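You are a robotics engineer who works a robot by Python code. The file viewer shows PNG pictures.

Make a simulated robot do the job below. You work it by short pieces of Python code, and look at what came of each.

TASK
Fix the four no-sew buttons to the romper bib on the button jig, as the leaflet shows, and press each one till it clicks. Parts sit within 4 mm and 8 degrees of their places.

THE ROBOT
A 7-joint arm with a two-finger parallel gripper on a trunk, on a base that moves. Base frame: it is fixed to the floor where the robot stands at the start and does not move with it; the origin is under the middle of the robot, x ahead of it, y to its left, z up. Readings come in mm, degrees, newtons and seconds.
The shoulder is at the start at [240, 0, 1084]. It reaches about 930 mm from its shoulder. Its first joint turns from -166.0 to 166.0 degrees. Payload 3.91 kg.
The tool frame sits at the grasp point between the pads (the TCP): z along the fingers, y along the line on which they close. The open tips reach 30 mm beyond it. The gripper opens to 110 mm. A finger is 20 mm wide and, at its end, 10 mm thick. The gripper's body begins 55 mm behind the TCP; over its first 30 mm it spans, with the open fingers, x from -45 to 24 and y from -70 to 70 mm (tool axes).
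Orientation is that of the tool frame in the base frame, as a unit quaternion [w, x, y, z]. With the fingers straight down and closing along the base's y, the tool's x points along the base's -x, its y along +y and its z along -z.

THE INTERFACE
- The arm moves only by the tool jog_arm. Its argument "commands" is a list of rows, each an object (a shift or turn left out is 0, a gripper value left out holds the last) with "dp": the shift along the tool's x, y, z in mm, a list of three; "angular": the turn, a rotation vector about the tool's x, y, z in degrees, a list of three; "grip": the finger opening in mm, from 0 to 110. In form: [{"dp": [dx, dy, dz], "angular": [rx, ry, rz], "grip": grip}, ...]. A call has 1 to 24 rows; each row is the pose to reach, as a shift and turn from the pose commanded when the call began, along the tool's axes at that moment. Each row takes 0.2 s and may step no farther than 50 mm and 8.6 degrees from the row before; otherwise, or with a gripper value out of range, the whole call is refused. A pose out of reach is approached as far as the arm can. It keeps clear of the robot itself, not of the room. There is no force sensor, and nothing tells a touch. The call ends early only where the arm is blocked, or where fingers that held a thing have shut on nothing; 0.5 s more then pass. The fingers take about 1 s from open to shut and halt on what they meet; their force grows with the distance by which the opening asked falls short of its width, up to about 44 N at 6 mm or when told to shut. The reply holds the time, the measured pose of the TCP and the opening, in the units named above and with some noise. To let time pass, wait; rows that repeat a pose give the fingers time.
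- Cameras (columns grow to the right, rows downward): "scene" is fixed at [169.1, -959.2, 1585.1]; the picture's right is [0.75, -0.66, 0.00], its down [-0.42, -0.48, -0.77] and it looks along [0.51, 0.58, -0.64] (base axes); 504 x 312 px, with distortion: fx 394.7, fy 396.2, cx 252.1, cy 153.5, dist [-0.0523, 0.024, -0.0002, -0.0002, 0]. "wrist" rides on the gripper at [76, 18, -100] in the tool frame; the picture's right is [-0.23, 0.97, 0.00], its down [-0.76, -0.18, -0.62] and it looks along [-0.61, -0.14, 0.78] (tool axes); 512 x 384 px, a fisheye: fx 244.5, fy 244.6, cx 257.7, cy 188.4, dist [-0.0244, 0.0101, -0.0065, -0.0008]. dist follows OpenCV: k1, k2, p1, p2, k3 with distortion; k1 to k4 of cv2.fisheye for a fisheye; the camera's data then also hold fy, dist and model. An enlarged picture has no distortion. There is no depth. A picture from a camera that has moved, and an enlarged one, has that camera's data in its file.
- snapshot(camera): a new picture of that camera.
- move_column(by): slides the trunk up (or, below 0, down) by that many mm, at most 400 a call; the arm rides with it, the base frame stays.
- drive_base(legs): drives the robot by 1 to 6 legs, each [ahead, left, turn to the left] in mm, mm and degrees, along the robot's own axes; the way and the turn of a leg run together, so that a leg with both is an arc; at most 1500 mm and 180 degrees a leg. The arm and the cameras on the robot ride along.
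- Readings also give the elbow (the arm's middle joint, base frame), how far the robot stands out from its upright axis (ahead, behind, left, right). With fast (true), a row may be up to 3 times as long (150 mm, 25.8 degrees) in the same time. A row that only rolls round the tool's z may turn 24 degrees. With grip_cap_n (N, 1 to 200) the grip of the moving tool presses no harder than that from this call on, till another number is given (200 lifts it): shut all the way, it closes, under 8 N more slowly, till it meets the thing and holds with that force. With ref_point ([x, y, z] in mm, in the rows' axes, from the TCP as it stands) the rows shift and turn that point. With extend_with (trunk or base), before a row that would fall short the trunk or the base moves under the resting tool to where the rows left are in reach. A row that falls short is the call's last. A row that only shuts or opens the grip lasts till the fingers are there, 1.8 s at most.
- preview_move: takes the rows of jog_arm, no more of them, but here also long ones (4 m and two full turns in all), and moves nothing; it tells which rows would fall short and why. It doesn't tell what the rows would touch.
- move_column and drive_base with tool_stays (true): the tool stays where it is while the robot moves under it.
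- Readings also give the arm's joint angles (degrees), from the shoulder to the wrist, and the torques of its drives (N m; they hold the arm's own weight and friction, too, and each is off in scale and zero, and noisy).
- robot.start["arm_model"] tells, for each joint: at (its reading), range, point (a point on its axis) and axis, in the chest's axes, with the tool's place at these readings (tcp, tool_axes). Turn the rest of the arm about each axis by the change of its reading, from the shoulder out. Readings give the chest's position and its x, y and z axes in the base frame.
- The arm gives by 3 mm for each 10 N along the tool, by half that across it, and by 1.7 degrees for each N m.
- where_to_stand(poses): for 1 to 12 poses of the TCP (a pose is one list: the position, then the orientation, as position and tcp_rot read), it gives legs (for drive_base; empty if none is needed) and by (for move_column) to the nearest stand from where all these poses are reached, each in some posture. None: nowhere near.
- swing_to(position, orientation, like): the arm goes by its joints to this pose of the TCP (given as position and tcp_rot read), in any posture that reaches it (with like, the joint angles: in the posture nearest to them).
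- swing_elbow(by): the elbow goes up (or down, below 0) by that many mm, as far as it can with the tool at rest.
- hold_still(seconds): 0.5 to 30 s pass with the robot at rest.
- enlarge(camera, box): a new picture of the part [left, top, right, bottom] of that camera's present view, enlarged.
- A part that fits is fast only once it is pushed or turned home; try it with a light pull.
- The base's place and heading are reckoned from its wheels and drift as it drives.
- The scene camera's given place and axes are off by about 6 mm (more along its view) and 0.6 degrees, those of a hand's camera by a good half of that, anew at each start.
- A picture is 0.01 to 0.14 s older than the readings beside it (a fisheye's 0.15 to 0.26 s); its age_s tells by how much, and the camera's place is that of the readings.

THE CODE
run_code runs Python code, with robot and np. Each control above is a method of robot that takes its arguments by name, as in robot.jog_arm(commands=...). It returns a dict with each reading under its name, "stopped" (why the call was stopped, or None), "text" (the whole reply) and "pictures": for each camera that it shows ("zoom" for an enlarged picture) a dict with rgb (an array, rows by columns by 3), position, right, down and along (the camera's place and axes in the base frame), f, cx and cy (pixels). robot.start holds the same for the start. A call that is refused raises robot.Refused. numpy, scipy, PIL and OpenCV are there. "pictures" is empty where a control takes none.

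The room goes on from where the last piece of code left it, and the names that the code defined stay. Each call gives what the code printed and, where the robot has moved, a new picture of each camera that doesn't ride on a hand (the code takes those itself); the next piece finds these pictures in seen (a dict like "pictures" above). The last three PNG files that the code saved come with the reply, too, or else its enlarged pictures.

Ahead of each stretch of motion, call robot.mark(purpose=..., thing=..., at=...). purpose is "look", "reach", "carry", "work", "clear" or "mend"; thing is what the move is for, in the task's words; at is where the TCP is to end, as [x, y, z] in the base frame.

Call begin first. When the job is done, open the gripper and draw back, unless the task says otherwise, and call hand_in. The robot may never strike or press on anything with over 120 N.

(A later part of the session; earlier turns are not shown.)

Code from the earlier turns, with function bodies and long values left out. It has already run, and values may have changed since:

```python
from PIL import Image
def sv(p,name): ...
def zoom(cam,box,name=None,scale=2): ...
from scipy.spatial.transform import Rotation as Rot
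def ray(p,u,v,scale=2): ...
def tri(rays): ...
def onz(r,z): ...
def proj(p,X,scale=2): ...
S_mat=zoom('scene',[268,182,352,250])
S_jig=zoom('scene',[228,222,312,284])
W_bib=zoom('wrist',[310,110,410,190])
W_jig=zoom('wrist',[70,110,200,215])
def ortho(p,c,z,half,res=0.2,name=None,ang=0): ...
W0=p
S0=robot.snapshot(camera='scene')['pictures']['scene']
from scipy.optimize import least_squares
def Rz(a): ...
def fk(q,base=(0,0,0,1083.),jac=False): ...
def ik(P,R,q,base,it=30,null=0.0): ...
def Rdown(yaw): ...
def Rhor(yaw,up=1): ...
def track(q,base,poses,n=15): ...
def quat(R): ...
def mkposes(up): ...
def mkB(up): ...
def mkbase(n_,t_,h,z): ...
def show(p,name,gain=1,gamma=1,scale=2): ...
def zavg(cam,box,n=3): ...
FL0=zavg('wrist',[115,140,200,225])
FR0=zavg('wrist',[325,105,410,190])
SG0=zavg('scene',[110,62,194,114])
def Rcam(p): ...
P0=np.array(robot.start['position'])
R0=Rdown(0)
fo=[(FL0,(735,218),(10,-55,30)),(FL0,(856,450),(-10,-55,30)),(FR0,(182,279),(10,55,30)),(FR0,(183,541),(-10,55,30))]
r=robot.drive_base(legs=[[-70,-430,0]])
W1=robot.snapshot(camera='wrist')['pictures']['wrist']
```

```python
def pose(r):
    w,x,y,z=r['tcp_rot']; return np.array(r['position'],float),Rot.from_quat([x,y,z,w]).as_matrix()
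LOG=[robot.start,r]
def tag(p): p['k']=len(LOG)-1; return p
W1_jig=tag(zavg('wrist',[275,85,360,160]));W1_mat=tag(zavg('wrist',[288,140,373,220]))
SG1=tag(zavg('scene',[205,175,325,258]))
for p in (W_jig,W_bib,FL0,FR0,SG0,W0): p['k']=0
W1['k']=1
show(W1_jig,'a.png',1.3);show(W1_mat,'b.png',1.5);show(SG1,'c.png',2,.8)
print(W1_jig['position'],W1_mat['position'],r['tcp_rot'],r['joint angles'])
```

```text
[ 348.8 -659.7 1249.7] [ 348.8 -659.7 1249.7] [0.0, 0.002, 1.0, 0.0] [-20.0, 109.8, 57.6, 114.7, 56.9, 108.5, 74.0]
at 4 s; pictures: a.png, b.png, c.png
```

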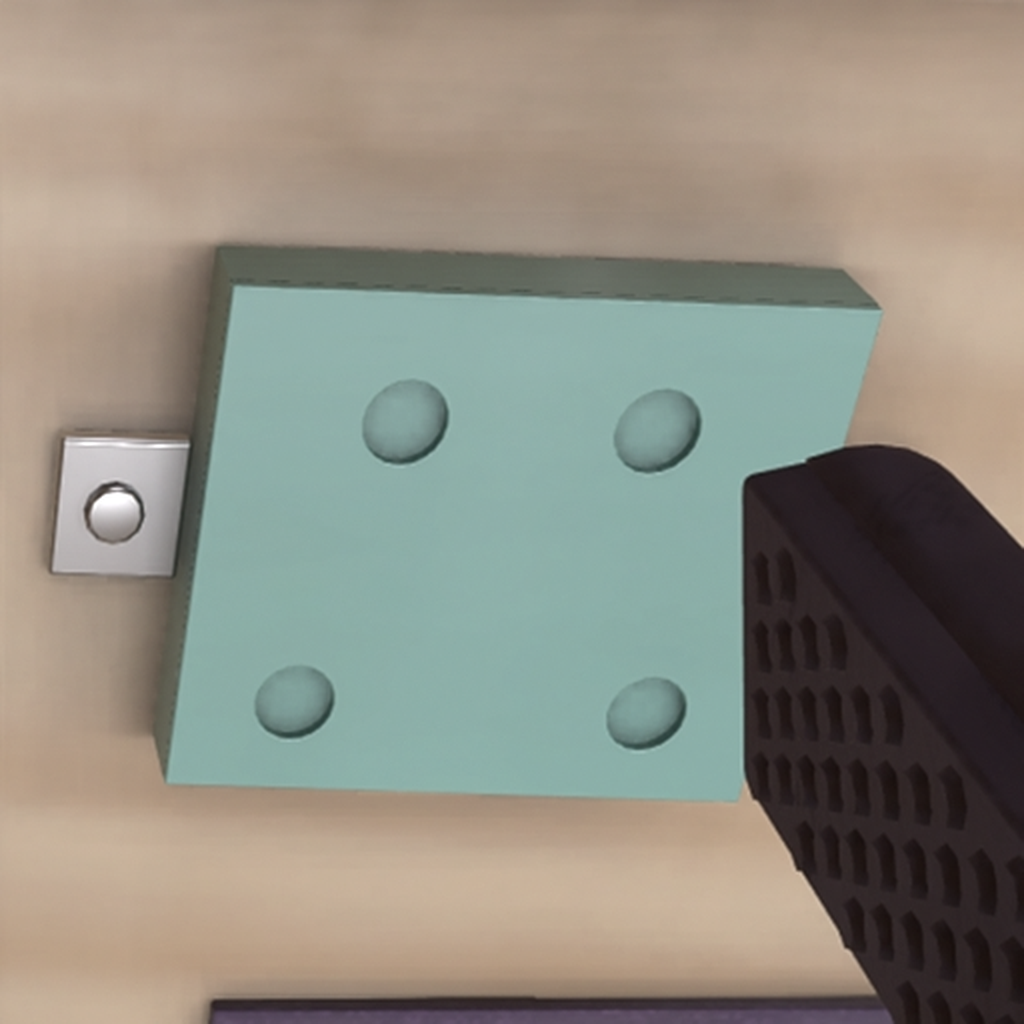

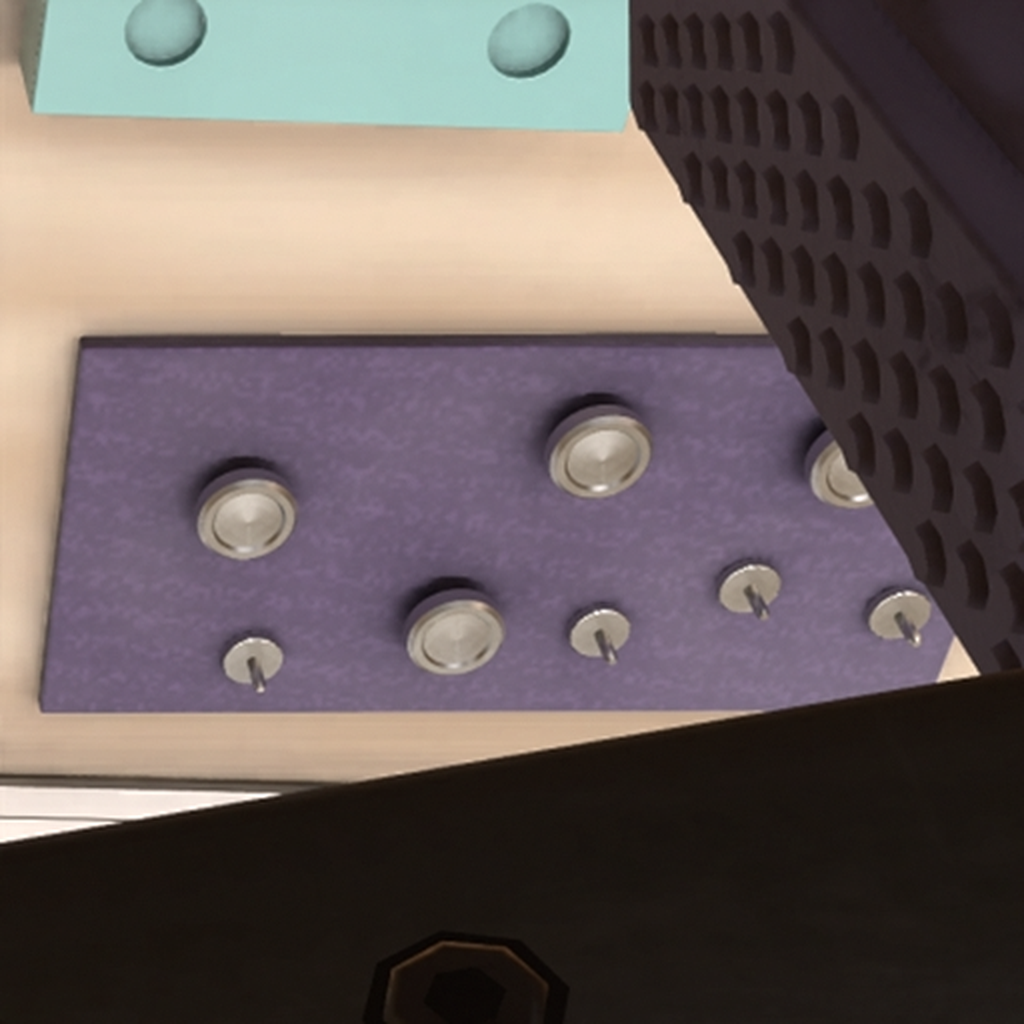

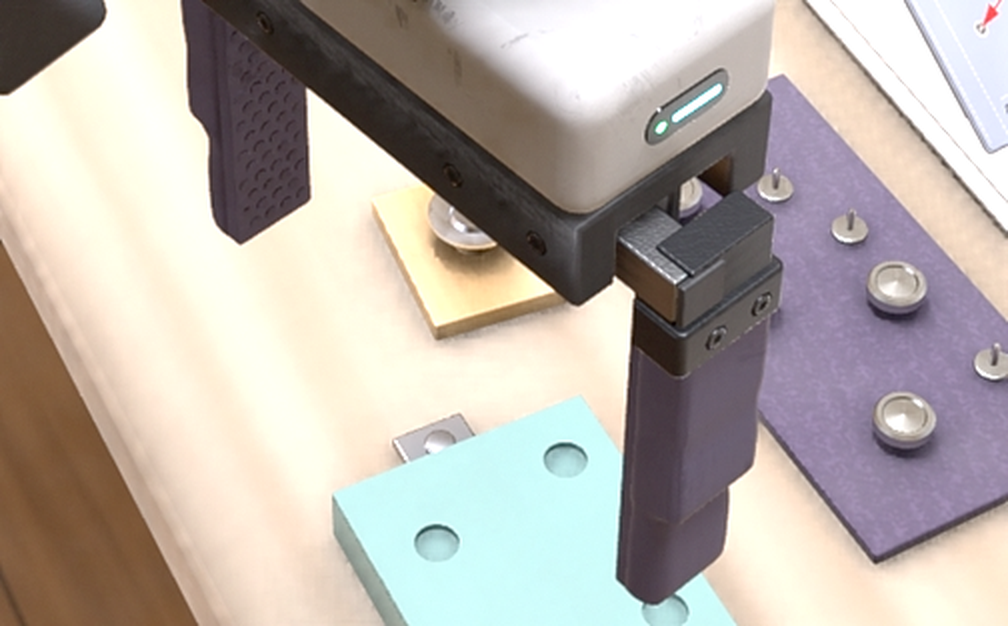

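```python
CMD=list(pose(LOG[-1])); GRIP=110
def rows_for(seq):
    P,R=CMD; rows=[]
    for p,r_,g in seq:
        d={'dp':[float(x) for x in R.T@(np.array(p)-P)],'angular':[float(x) for x in Rot.from_matrix(R.T@r_).as_rotvec(degrees=True)]}
        if g is not None:d['grip']=float(g)
        rows.append(d)
    return rows
def send(seq,**kw):
    global GRIP
    r=robot.jog_arm(commands=rows_for(seq),**kw); CMD[0]=np.array(seq[-1][0],float);CMD[1]=seq[-1][1]
    for s in seq:
        if s[2] is not None: GRIP=s[2]
    r['cmd']=(CMD[0].copy(),CMD[1].copy()); LOG.append(r); P,R=pose(r)
    print('#%d t=%.1f'%(len(LOG)-1,r['clock']),'pos',P,'err',P-CMD[0],'rot err',Rot.from_matrix(R@CMD[1].T).as_rotvec(degrees=True),'grip',r['grip_width'],'stopped',r['stopped'],'\n   q',r['joint angles'],'tau',r['joint torques'],'trunk',r['trunk travel left (down, up)'])
    return r
def path(wps,step=35,astep=6,grip=None,blend=25,nmin=2,gfrom=0.0):
    """smooth way through waypoints [(P,R)], corners rounded, eased at both ends"""
    Ps=[CMD[0]]+[np.array(w[0],float) for w in wps];Rs=[CMD[1]]+[w[1] for w in wps]
    rv=[Rot.from_matrix(r@Rs[0].T).as_rotvec(degrees=True)*step/astep for r in Rs]
    V=[np.r_[p,v] for p,v in zip(Ps,rv)]; pts=[V[0]]
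    for i in range(1,len(V)-1):
        a,b=V[i-1]-V[i],V[i+1]-V[i]; la,lb=np.linalg.norm(a),np.linalg.norm(b)
        A=V[i]+a*min(.5,blend/la);B=V[i]+b*min(.5,blend/lb)
        pts+=[(1-s)**2*A+2*s*(1-s)*V[i]+s*s*B for s in np.linspace(0,1,12)]
    pts.append(V[-1]);pts=np.array(pts);d=np.diff(pts,axis=0)
    L=np.r_[0,np.cumsum(np.maximum(np.linalg.norm(d[:,:3],axis=1),np.linalg.norm(d[:,3:],axis=1))+1e-9)]
    n=int(min(24,max(nmin,np.ceil(L[-1]/step)+2)))
    w=np.minimum(1,np.minimum(np.arange(n)+.6,n-np.arange(n)-.6)/2.4); s=np.cumsum(w)/w.sum()*L[-1]
    seq=[]
    for i,x in enumerate(s):
        v=np.array([np.interp(x,L,pts[:,j]) for j in range(6)])
        seq.append((v[:3],Rot.from_rotvec(v[3:]*astep/step,degrees=True).as_matrix()@Rs[0],grip if (grip is not None and x>=gfrom*L[-1]) else None))
    return seq
def mark(p,t,at): robot.mark(purpose=p,thing=t,at=[float(round(x,1)) for x in at])
mark('reach','first button tack',(590,-625,1020))
r=send(path([((590,-625,1020),Rdown(-8))],grip=60))
print(r['pictures'].keys())
W2=tag(robot.snapshot(camera='wrist')['pictures']['wrist']);show(W2,'a.png');print(pose(r)[1].T@(W2['position']-pose(r)[0]))
```

```text
#2 t=6.2 pos [ 590.5 -625.1 1021.2] err [ 0.5 -0.1  1.2] rot err [ 0.    0.   -0.02] grip 60.3 stopped None 
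   q [-31.3, 103.6, 78.7, 107.0, 73.6, 96.6, 109.8] tau [-0.2, 14.7, -8.82, -2.69, 0.02, 0.0, 0.03] trunk [-599.0, 84.0]
dict_keys([])
[ 77.35  17.88 -99.5 ]
at 6 s; pictures: scene, a.png
```

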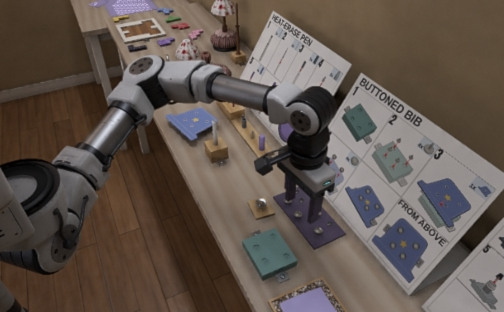

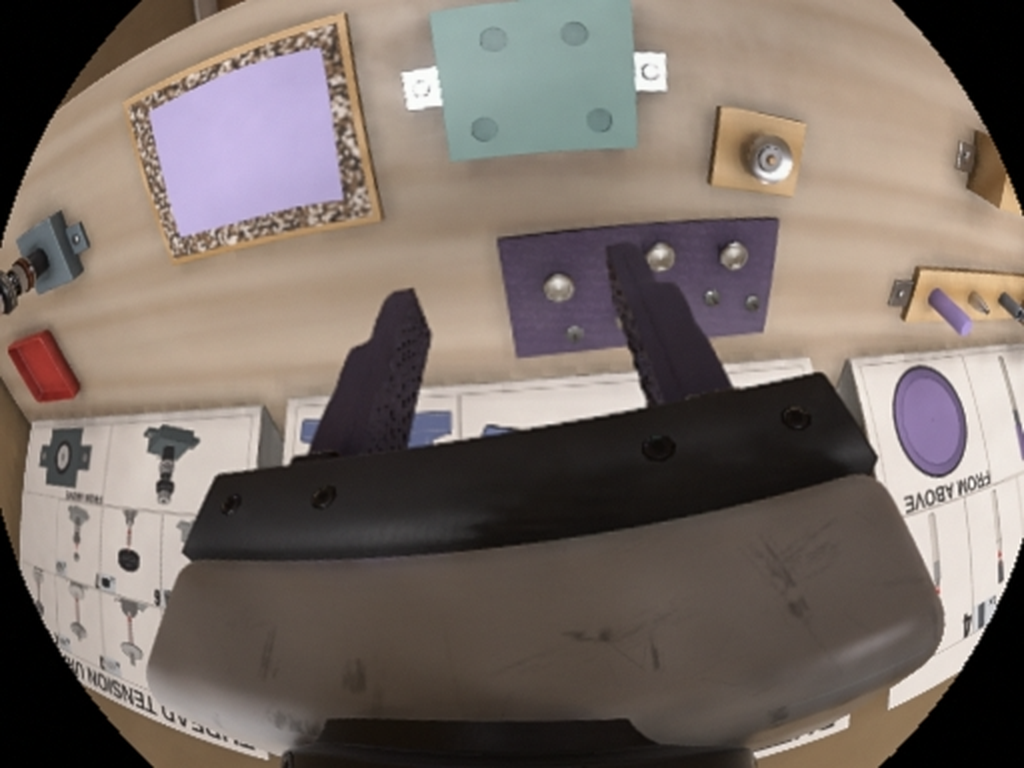

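```python
W2_jig=tag(zavg('wrist',[215,0,320,84]));W2_mat=tag(zavg('wrist',[245,105,330,185]));W2_mat2=tag(zavg('wrist',[310,100,395,180]))
FL2=tag(zavg('wrist',[150,135,235,220]));SG2=tag(zavg('scene',[262,175,346,227]))
show(W2_jig,'a.png',1.3);show(W2_mat,'b.png',1.8,.8);show(W2_mat2,'c.png',1.8,.8)
```

```text
at 6 s; pictures: a.png, b.png, c.png
```

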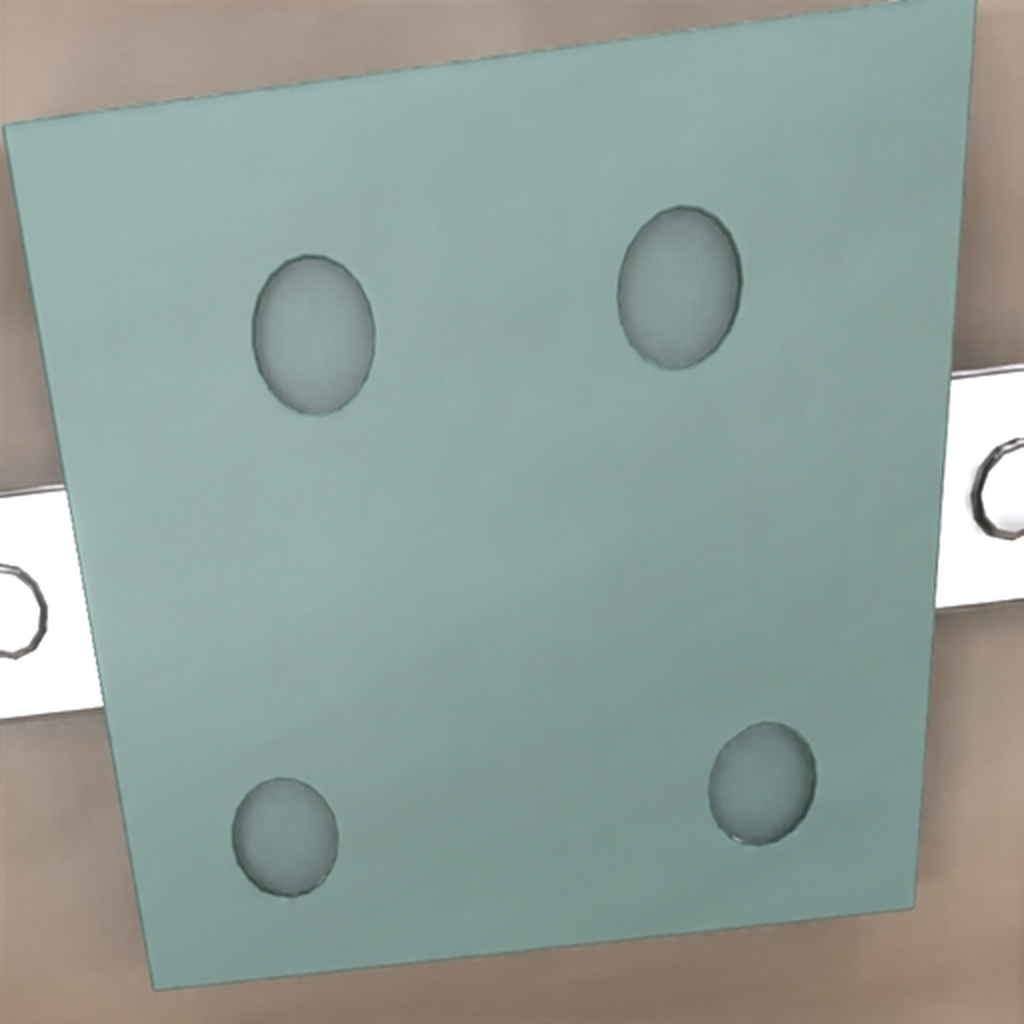

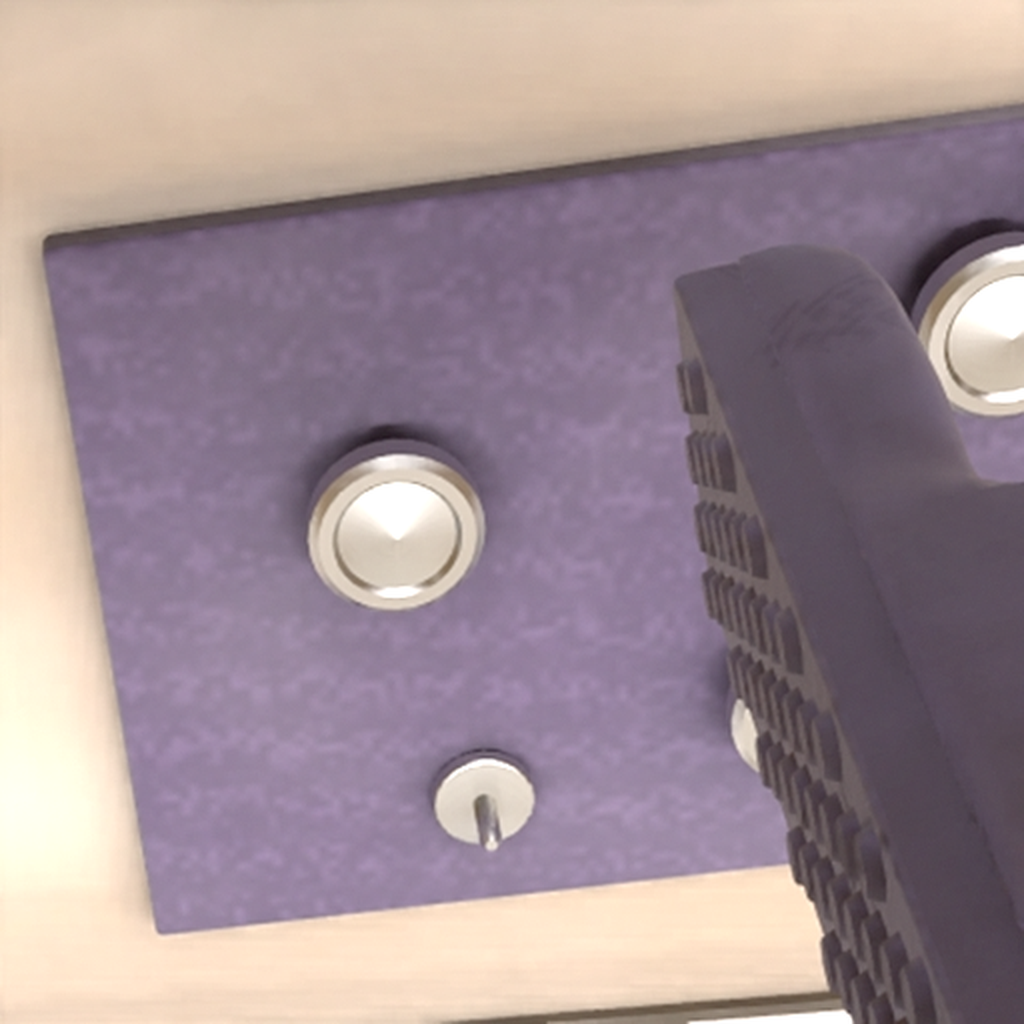

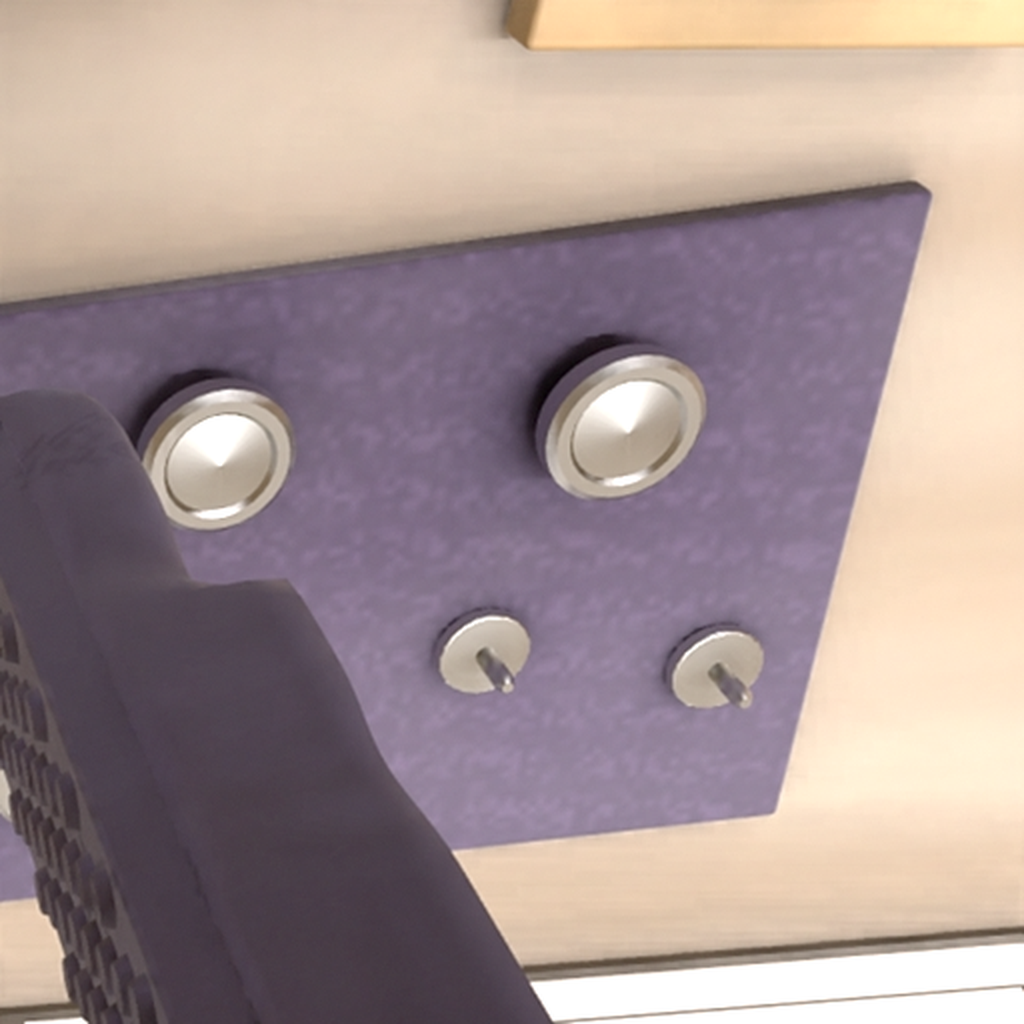

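```python
show(FL2,'a.png',2.5,.8);show(SG2,'b.png',2,.8)
```

```text
at 6 s; pictures: a.png, b.png
```

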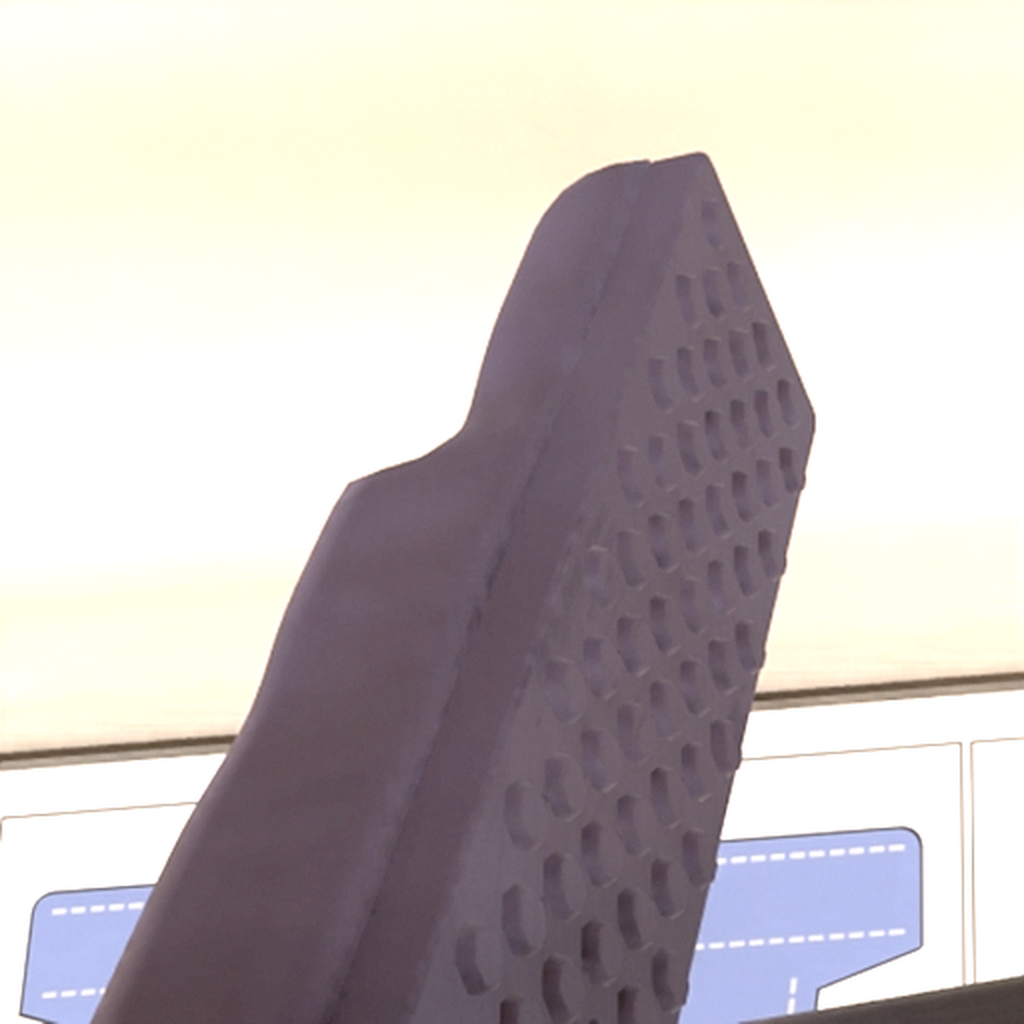

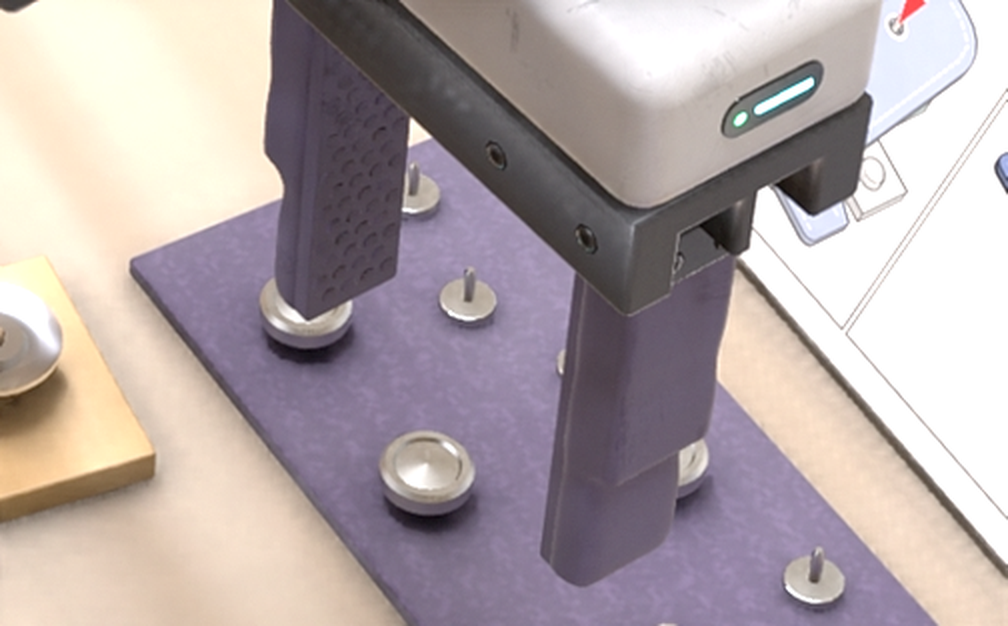

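```python
RC0=R0.T@Rcam(W0); TC0=np.array([76,18,-100.]); RS0=Rcam(S0); TS0=np.array(S0['position'])
def isscene(p): return np.linalg.norm(np.array(p['position'])-TS0)<1
def nrm(p,uv,scale=2):
    o,d=ray(p,*uv,scale=scale); d=np.linalg.solve(np.array([p['right'],p['down'],p['along']]).T,d); return d/np.linalg.norm(d)
OBS=[]
def add(p,scale=2,sig=1.5,**kw):
    for n,uv in kw.items(): OBS.append(dict(n=n,s=isscene(p),k=p.get('k'),d=nrm(p,uv,scale),sig=sig/scale/p['f']))
add(S_jig,hFL=(535,141),hNL=(364,251),hNR=(448,391),hFR=(668,342),jNL=(226,187),jNR=(429,540),jFR=(779,386),jFL=(554,56),bNR=(429,592))
add(W_jig,hFL=(476,499),hNL=(387,366),hNR=(260,362),hFR=(297,494),jNL=(462,310),jNR=(134,297),jFR=(260,532),jFL=(552,541),bNR=(175,277))
add(W1_jig,hFL=(646.5,713),hNL=(657.5,430.5),hNR=(405.5,421.5),hFR=(294.5,702),jNL=(882,309),jNR=(234,286),jFR=(166,782),jFL=(738,801),bNR=(219,246))
add(W2_jig,hFL=(762.5,783),hNL=(680,286.5),hNR=(313.5,334),hFR=(285.5,837),jNR=(4,126),jFR=(155,990),jFL=(915,908))
add(S_mat,mNR=(543,612),mFR=(833,476),mFL=(430,26),mNL=(162,134),tA=(378,82),tB=(421,162.5),tC=(511,213),tD=(686,378),cA=(296,165),cB=(389,291),cC=(569,280),cD=(577,441),pA=(379,60),pB=(422,140),pC=(513.5,190),pD=(689.5,354))
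add(W1_mat,mNR=(81,347),mFR=(41,712),tA=(900,616),tB=(750.5,591),tC=(600.5,634.5),tD=(253.5,662.5),cB=(602,459),cC=(456,639.5),cD=(248,521),pA=(917,643),pB=(764,617),pC=(613,661),pD=(261,690))
add(W2_mat,mNR=(43,254),mFR=(159,935),tD=(485,802),cD=(397,538),pD=(491,847),fRn=(675,277))
add(W2_mat2,mNL=(931,194),mFL=(775,812),tA=(717.5,669.5),tB=(484.5,653.5),cA=(631,430),cB=(221,464),pA=(745,703),pB=(507,688))
add(W_jig,mNR=(406,637),mFR=(499,806),mFL=(923,805),cD=(514,718),tD=(576,784))
add(FL0,fLn=(735,218),fLf=(856,450));add(FR0,fRn=(182,279),fRf=(183,541));add(FL2,fLn=(706,150),fLf=(816,419))
add(SG0,sig=2.5,fRn=(327,311),fRf=(408,279),gS1=(375,35),gS2=(436,78))
add(SG1,sig=2.5,fRn=(241,245),fRf=(311,199),gS1=(453,175),gS2=(536,243),gS3=(264,22))
add(SG2,sig=2.5,fRn=(307,321),fRf=(397,273),gS1=(496,154),gS2=(586,238))
add(W0,scale=3,sig=2,gS1=(485,745),gS2=(346,755),gS3=(987,671))
PLANE={'h':'zj','j':'zj','m':'zm','t':'zt','c':'zc','p':'zp','b':'zb'}
PAR={'he':np.zeros(6),'sc':np.zeros(6),'ff':np.zeros(2),'fin':np.array([9.7,0.4]),'zj':np.array([870.]),'zm':np.array([853.]),'zt':np.array([855.]),'zc':np.array([862.]),'zp':np.array([864.]),'zb':np.array([850.]),
     'gS1':np.array([24,-35,-60.]),'gS2':np.array([24,-60,-60.]),'gS3':np.array([24,35,-60.])}
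EPOCH={0:0}; CUR=1
def rv(v): return Rot.from_rotvec(v,degrees=True).as_matrix()
def toolpose(k,Q=None):
    Q=Q or PAR; P,R=pose(LOG[k]); e=Q.get(('k',k),np.zeros(6)); return P+e[:3],rv(e[3:])@R
def campose(s,k,Q=None):
    Q=Q or PAR
    if s: return TS0+Q['sc'][:3],rv(Q['sc'][3:])@RS0
    P,R=toolpose(k,Q); return P+R@(TC0+Q['he'][:3]),R@rv(Q['he'][3:])@RC0
def point(n,k=None,Q=None):
    Q=Q or PAR
    if n[0]=='f':
        P,R=toolpose(k,Q); return P+R@np.array([Q['fin'][0]*(1 if n[2]=='n' else -1),(LOG[k]['grip_width']/2+Q['fin'][1])*(1 if n[1]=='R' else -1),30])
    if n[0]=='g': P,R=toolpose(k,Q); return P+R@Q[n]
    return np.r_[Q[n],Q[PLANE[n[0]]]] if len(Q[n])==2 else Q[n]
SP=0.3
def BA(verbose=True):
    for o in OBS:
        if o['k'] is not None: PAR.setdefault(('k',o['k']),np.zeros(6))
        if o['n'][0] not in 'fg' and o['n'] not in PAR:
            c,R=campose(o['s'],o['k']); PAR[o['n']]=onz((c,R@o['d']),PAR[PLANE[o['n'][0]]][0])[:2] if o['n'][0] in PLANE else onz((c,R@o['d']),875)
    keys=list(PAR);ix=np.cumsum([0]+[len(PAR[k]) for k in keys])
    def un(x): return {k:x[ix[i]:ix[i+1]] for i,k in enumerate(keys)}
    def res(x):
        Q=un(x);out=[];cc={}
        for o in OBS:
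            key=(o['s'],None if o['s'] else o['k'])
            if key not in cc: cc[key]=campose(o['s'],o['k'],Q)
            c,R=cc[key]; v=R.T@(point(o['n'],o['k'],Q)-c)
            out.append((v[:2]/v[2]*(1+Q['ff'][int(o['s'])]/100)-o['d'][:2]/o['d'][2])/o['sig'])
        out+=[Q['he']/np.array([4,4,4,.5,.5,.5]),Q['sc']/np.array([10,10,10,1,1,1]),Q['ff']/0.3,(Q['fin']-[9.8,.4])/.5]
        for k in keys:
            if isinstance(k,tuple): out.append(Q[k]/(np.array([SP,SP,SP,.06,.06,.06]) if EPOCH.get(k[1],CUR)==CUR else np.array([8,8,.4,.07,.07,.6])))
        return np.concatenate(out)
    s=least_squares(res,np.concatenate([PAR[k] for k in keys]),loss='soft_l1',f_scale=2,max_nfev=40); PAR.update(un(s.x))
    sd=un(np.sqrt(np.diag(np.linalg.inv(s.jac.T@s.jac))))
    e=s.fun[:2*len(OBS)].reshape(-1,2); print('rms',np.sqrt((e**2).mean()),'worst',[(OBS[i]['n'],OBS[i]['s'],OBS[i]['k'],e[i].round(1).tolist()) for i in np.argsort(-np.linalg.norm(e,axis=1))[:5]])
    if verbose:
        for k in keys: print(k,PAR[k],'+-',sd[k])
BA()
```

```text
rms 0.6613333649444857 worst [('jNR', np.False_, 0, [-2.6, 0.9]), ('mFL', np.False_, 0, [2.7, 0.4]), ('fRf', np.False_, 0, [-0.2, -2.4]), ('jNL', np.False_, 0, [-2.3, -0.1]), ('fRn', np.True_, 0, [-2.3, -0.3])]
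he [-2.37 -1.19 -6.1  -0.2  -0.51 -0.01] +- [0.53 0.3  0.48 0.09 0.16 0.07]
sc [-7.37 -4.15 -4.04  0.19  0.04 -0.43] +- [2.12 1.94 2.51 0.1  0.16 0.09]
ff [-0.24 -0.27] +- [0.23 0.31]
fin [9.71 0.73] +- [0.06 0.12]
zj [866.33] +- [1.27]
zm [851.52] +- [1.45]
zt [855.1] +- [1.5]
zc [860.92] +- [1.42]
zp [864.24] +- [1.53]
zb [846.25] +- [1.43]
gS1 [ 23.85 -25.23 -63.4 ] +- [0.42 0.3  0.39]
gS2 [ 23.84 -45.94 -63.19] +- [0.41 0.34 0.39]
gS3 [ 24.81  24.71 -64.2 ] +- [0.88 0.32 0.78]
hFL [ 573.54 -567.74] +- [1.11 0.71]
hNL [ 524.16 -564.49] +- [0.98 0.69]
hNR [ 513.34 -603.34] +- [0.95 0.61]
hFR [ 557.28 -626.04] +- [1.06 0.6 ]
jNL [ 513.14 -530.22] +- [0.97 0.81]
jNR [ 486.26 -626.92] +- [0.91 0.56]
jFR [ 567.36 -649.61] +- [1.09 0.59]
jFL [ 594.56 -552.66] +- [1.18 0.77]
bNR [ 486.42 -626.9 ] +- [0.99 0.61]
('k', 0) [-2.75 -2.    0.25 -0.05  0.06 -0.14] +- [0.86 1.83 0.4  0.07 0.07 0.1 ]
('k', 1) [-0.07 -0.14  0.25 -0.06  0.   -0.01] +- [0.3  0.3  0.32 0.06 0.05 0.05]
('k', 2) [ 1.32  1.24 -0.95  0.17 -0.11 -0.01] +- [0.76 0.52 0.59 0.08 0.06 0.05]
mNR [ 626.64 -647.41] +- [1.23 0.65]
mFR [ 714.35 -668.18] +- [1.58 0.73]
mFL [ 757.54 -487.93] +- [1.82 1.14]
mNL [ 669.86 -467.38] +- [1.43 1.15]
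tA [ 726.83 -495.98] +- [1.66 1.08]
tB [ 712.64 -525.63] +- [1.59 0.96]
tC [ 717.47 -554.84] +- [1.63 0.91]
tD [ 707.91 -624.  ] +- [1.53 0.73]
cA [ 682.42 -506.7 ] +- [1.47 0.99]
cB [ 668.11 -555.45] +- [1.39 0.83]
cC [ 706.58 -584.51] +- [1.59 0.82]
cD [ 666.99 -622.18] +- [1.37 0.69]
pA [ 726.52 -496.12] +- [1.68 1.07]
pB [ 712.38 -525.81] +- [1.6  0.96]
pC [ 716.97 -554.9 ] +- [1.65 0.91]
pD [ 707.83 -624.14] +- [1.55 0.72]
at 6 s; pictures: none, as the robot has not moved
```

```python
Rg=Rdown(-10); GP=np.array([5.5,0,32.])
T=point('tD')-Rg@GP+[0,0,20]-PAR[('k',2)][:3]-[.5,-.1,1.2]
mark('reach','first button tack',T-[0,0,20])
r=send(path([(T+[-15,0,35],Rg),(T,Rg)],grip=18,step=30))
def cproj(p,X,scale=2):
    s=isscene(p);c,R=campose(s,p.get('k')); v=R.T@(np.array(X)-c); v[:2]*=1+PAR['ff'][int(s)]/100
    return proj(p,p['position']+np.linalg.solve(np.array([p['right'],p['down'],p['along']]),v),scale)
def cray(p,uv,scale=2):
    s=isscene(p);c,R=campose(s,p.get('k')); d=nrm(p,uv,scale); d[:2]/=1+PAR['ff'][int(s)]/100; d=R@d; return c,d/np.linalg.norm(d)
def lookat(cam,X,w=84,n=2):
    ref=dict(S0 if cam=='scene' else W0); ref['k']=len(LOG)-1; u,v=cproj(ref,X,1)
    H,Wd=ref['rgb'].shape[:2]; h=w*(312/504 if cam=='scene' else 1)
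    l=int(np.clip(u-w/2,0,Wd-w));t=int(np.clip(v-h/2,0,H-h))
    return tag(zavg(cam,[l,t,l+int(w),t+int(h)],n))
W3=tag(robot.snapshot(camera='wrist')['pictures']['wrist']);show(W3,'a.png',1.5,.8)
W3_t=lookat('wrist',point('tD')+[5,0,8]);show(W3_t,'b.png',1.8,.8)
SG3=lookat('scene',point('tD')+[0,0,30]);show(SG3,'c.png',1.8,.8)
```

```text
#3 t=8.2 pos [ 712.8 -626.5  907.9] err [ 1.29 -0.4   1.06] rot err [-0.24 -0.09  0.13] grip 17.9 stopped None 
   q [-23.3, 94.4, 90.5, 84.9, 85.4, 89.7, 128.0] tau [-0.84, 19.64, -9.75, -0.71, 0.02, -0.01, -0.05] trunk [-599.0, 84.0]
at 8 s; pictures: scene, a.png, b.png, c.png
```

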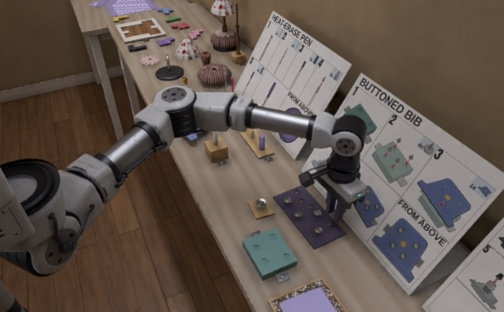

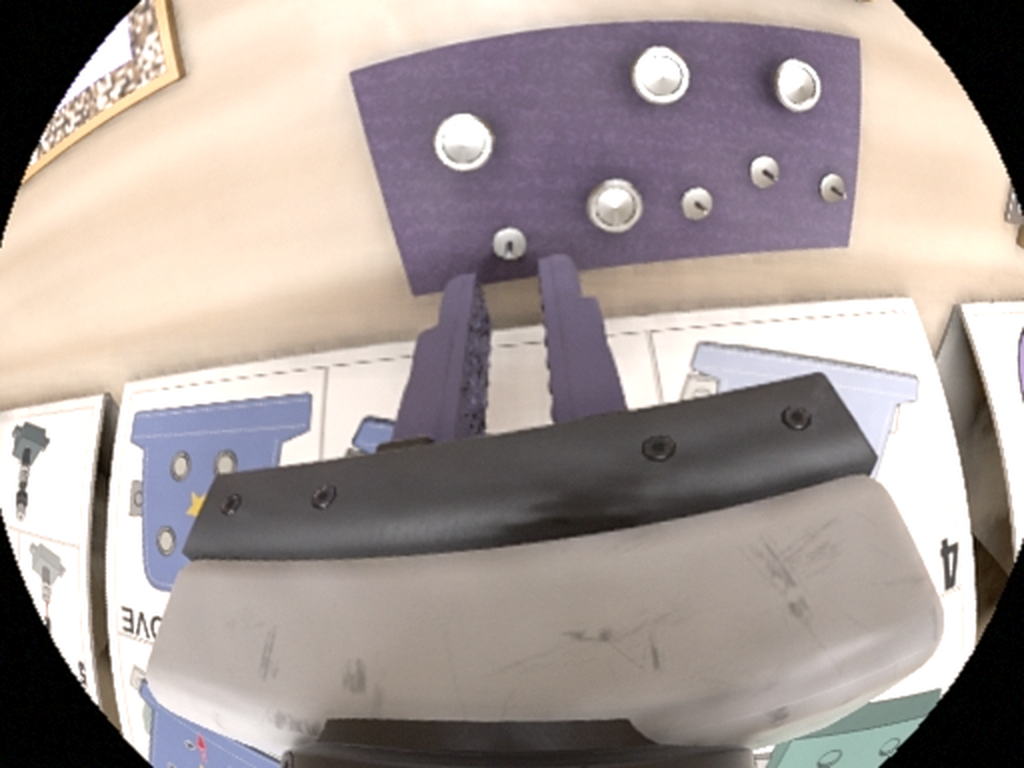

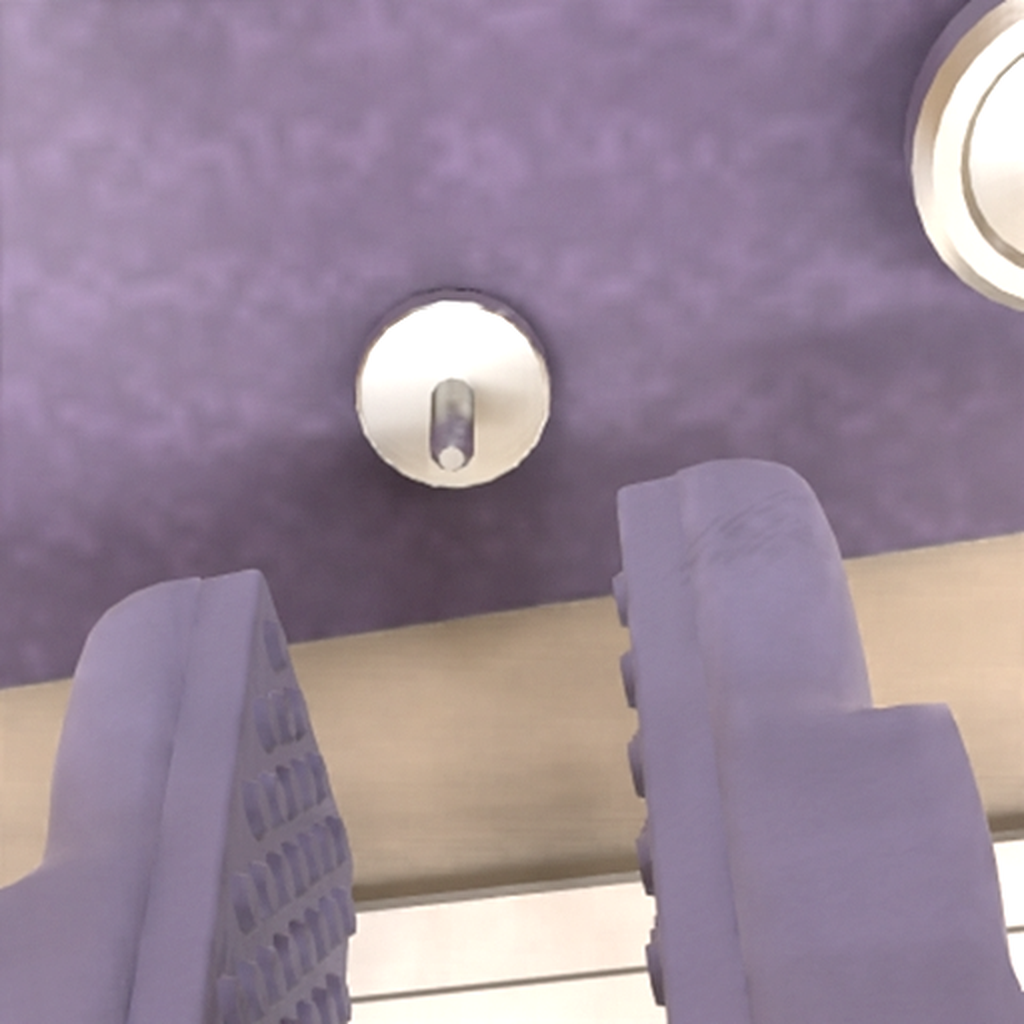

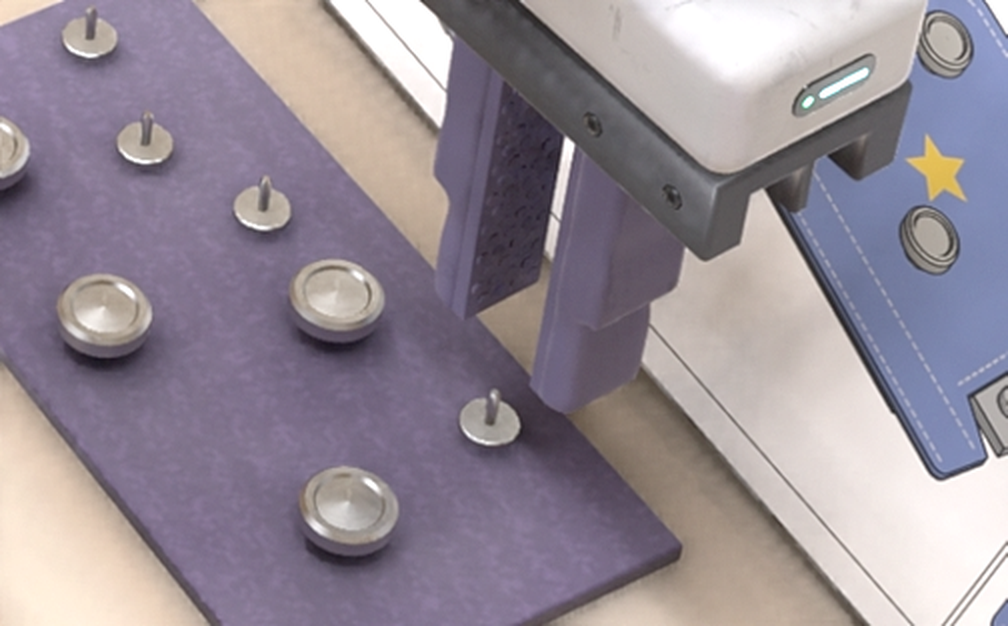

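```python
add(W3_t,tD=(453.5,394),pD=(452,458),fLn=(260,568),fRn=(617,489))
add(SG3,sig=2,fRn=(466,319),fRf=(540,279),gS1=(593,124),gS2=(672,197))
add(SG3,tD=(490,420),tC=(262,207),tB=(145,142),tA=(90,35),cD=(349.5,503),cB=(104,309),cC=(337,293),pD=(494,391),pC=(264.5,177),pB=(147,113),pA=(91,8))
add(W3,sig=1,mNR=(350,75),mFR=(412,296),mFL=(849,246),mNL=(860,40),gS1=(323.5,497),gS2=(231,503),gS3=(658,447))
A3=tag(zavg('wrist',[290,50,430,130]));B3=tag(zavg('wrist',[170,25,255,100]));C3=tag(zavg('wrist',[310,10,435,70]))
show(A3,'a.png',1.3,.8);show(B3,'b.png',1.3,.8);show(C3,'c.png',1.3,.8)
```

```text
at 8 s; pictures: a.png, b.png, c.png
```

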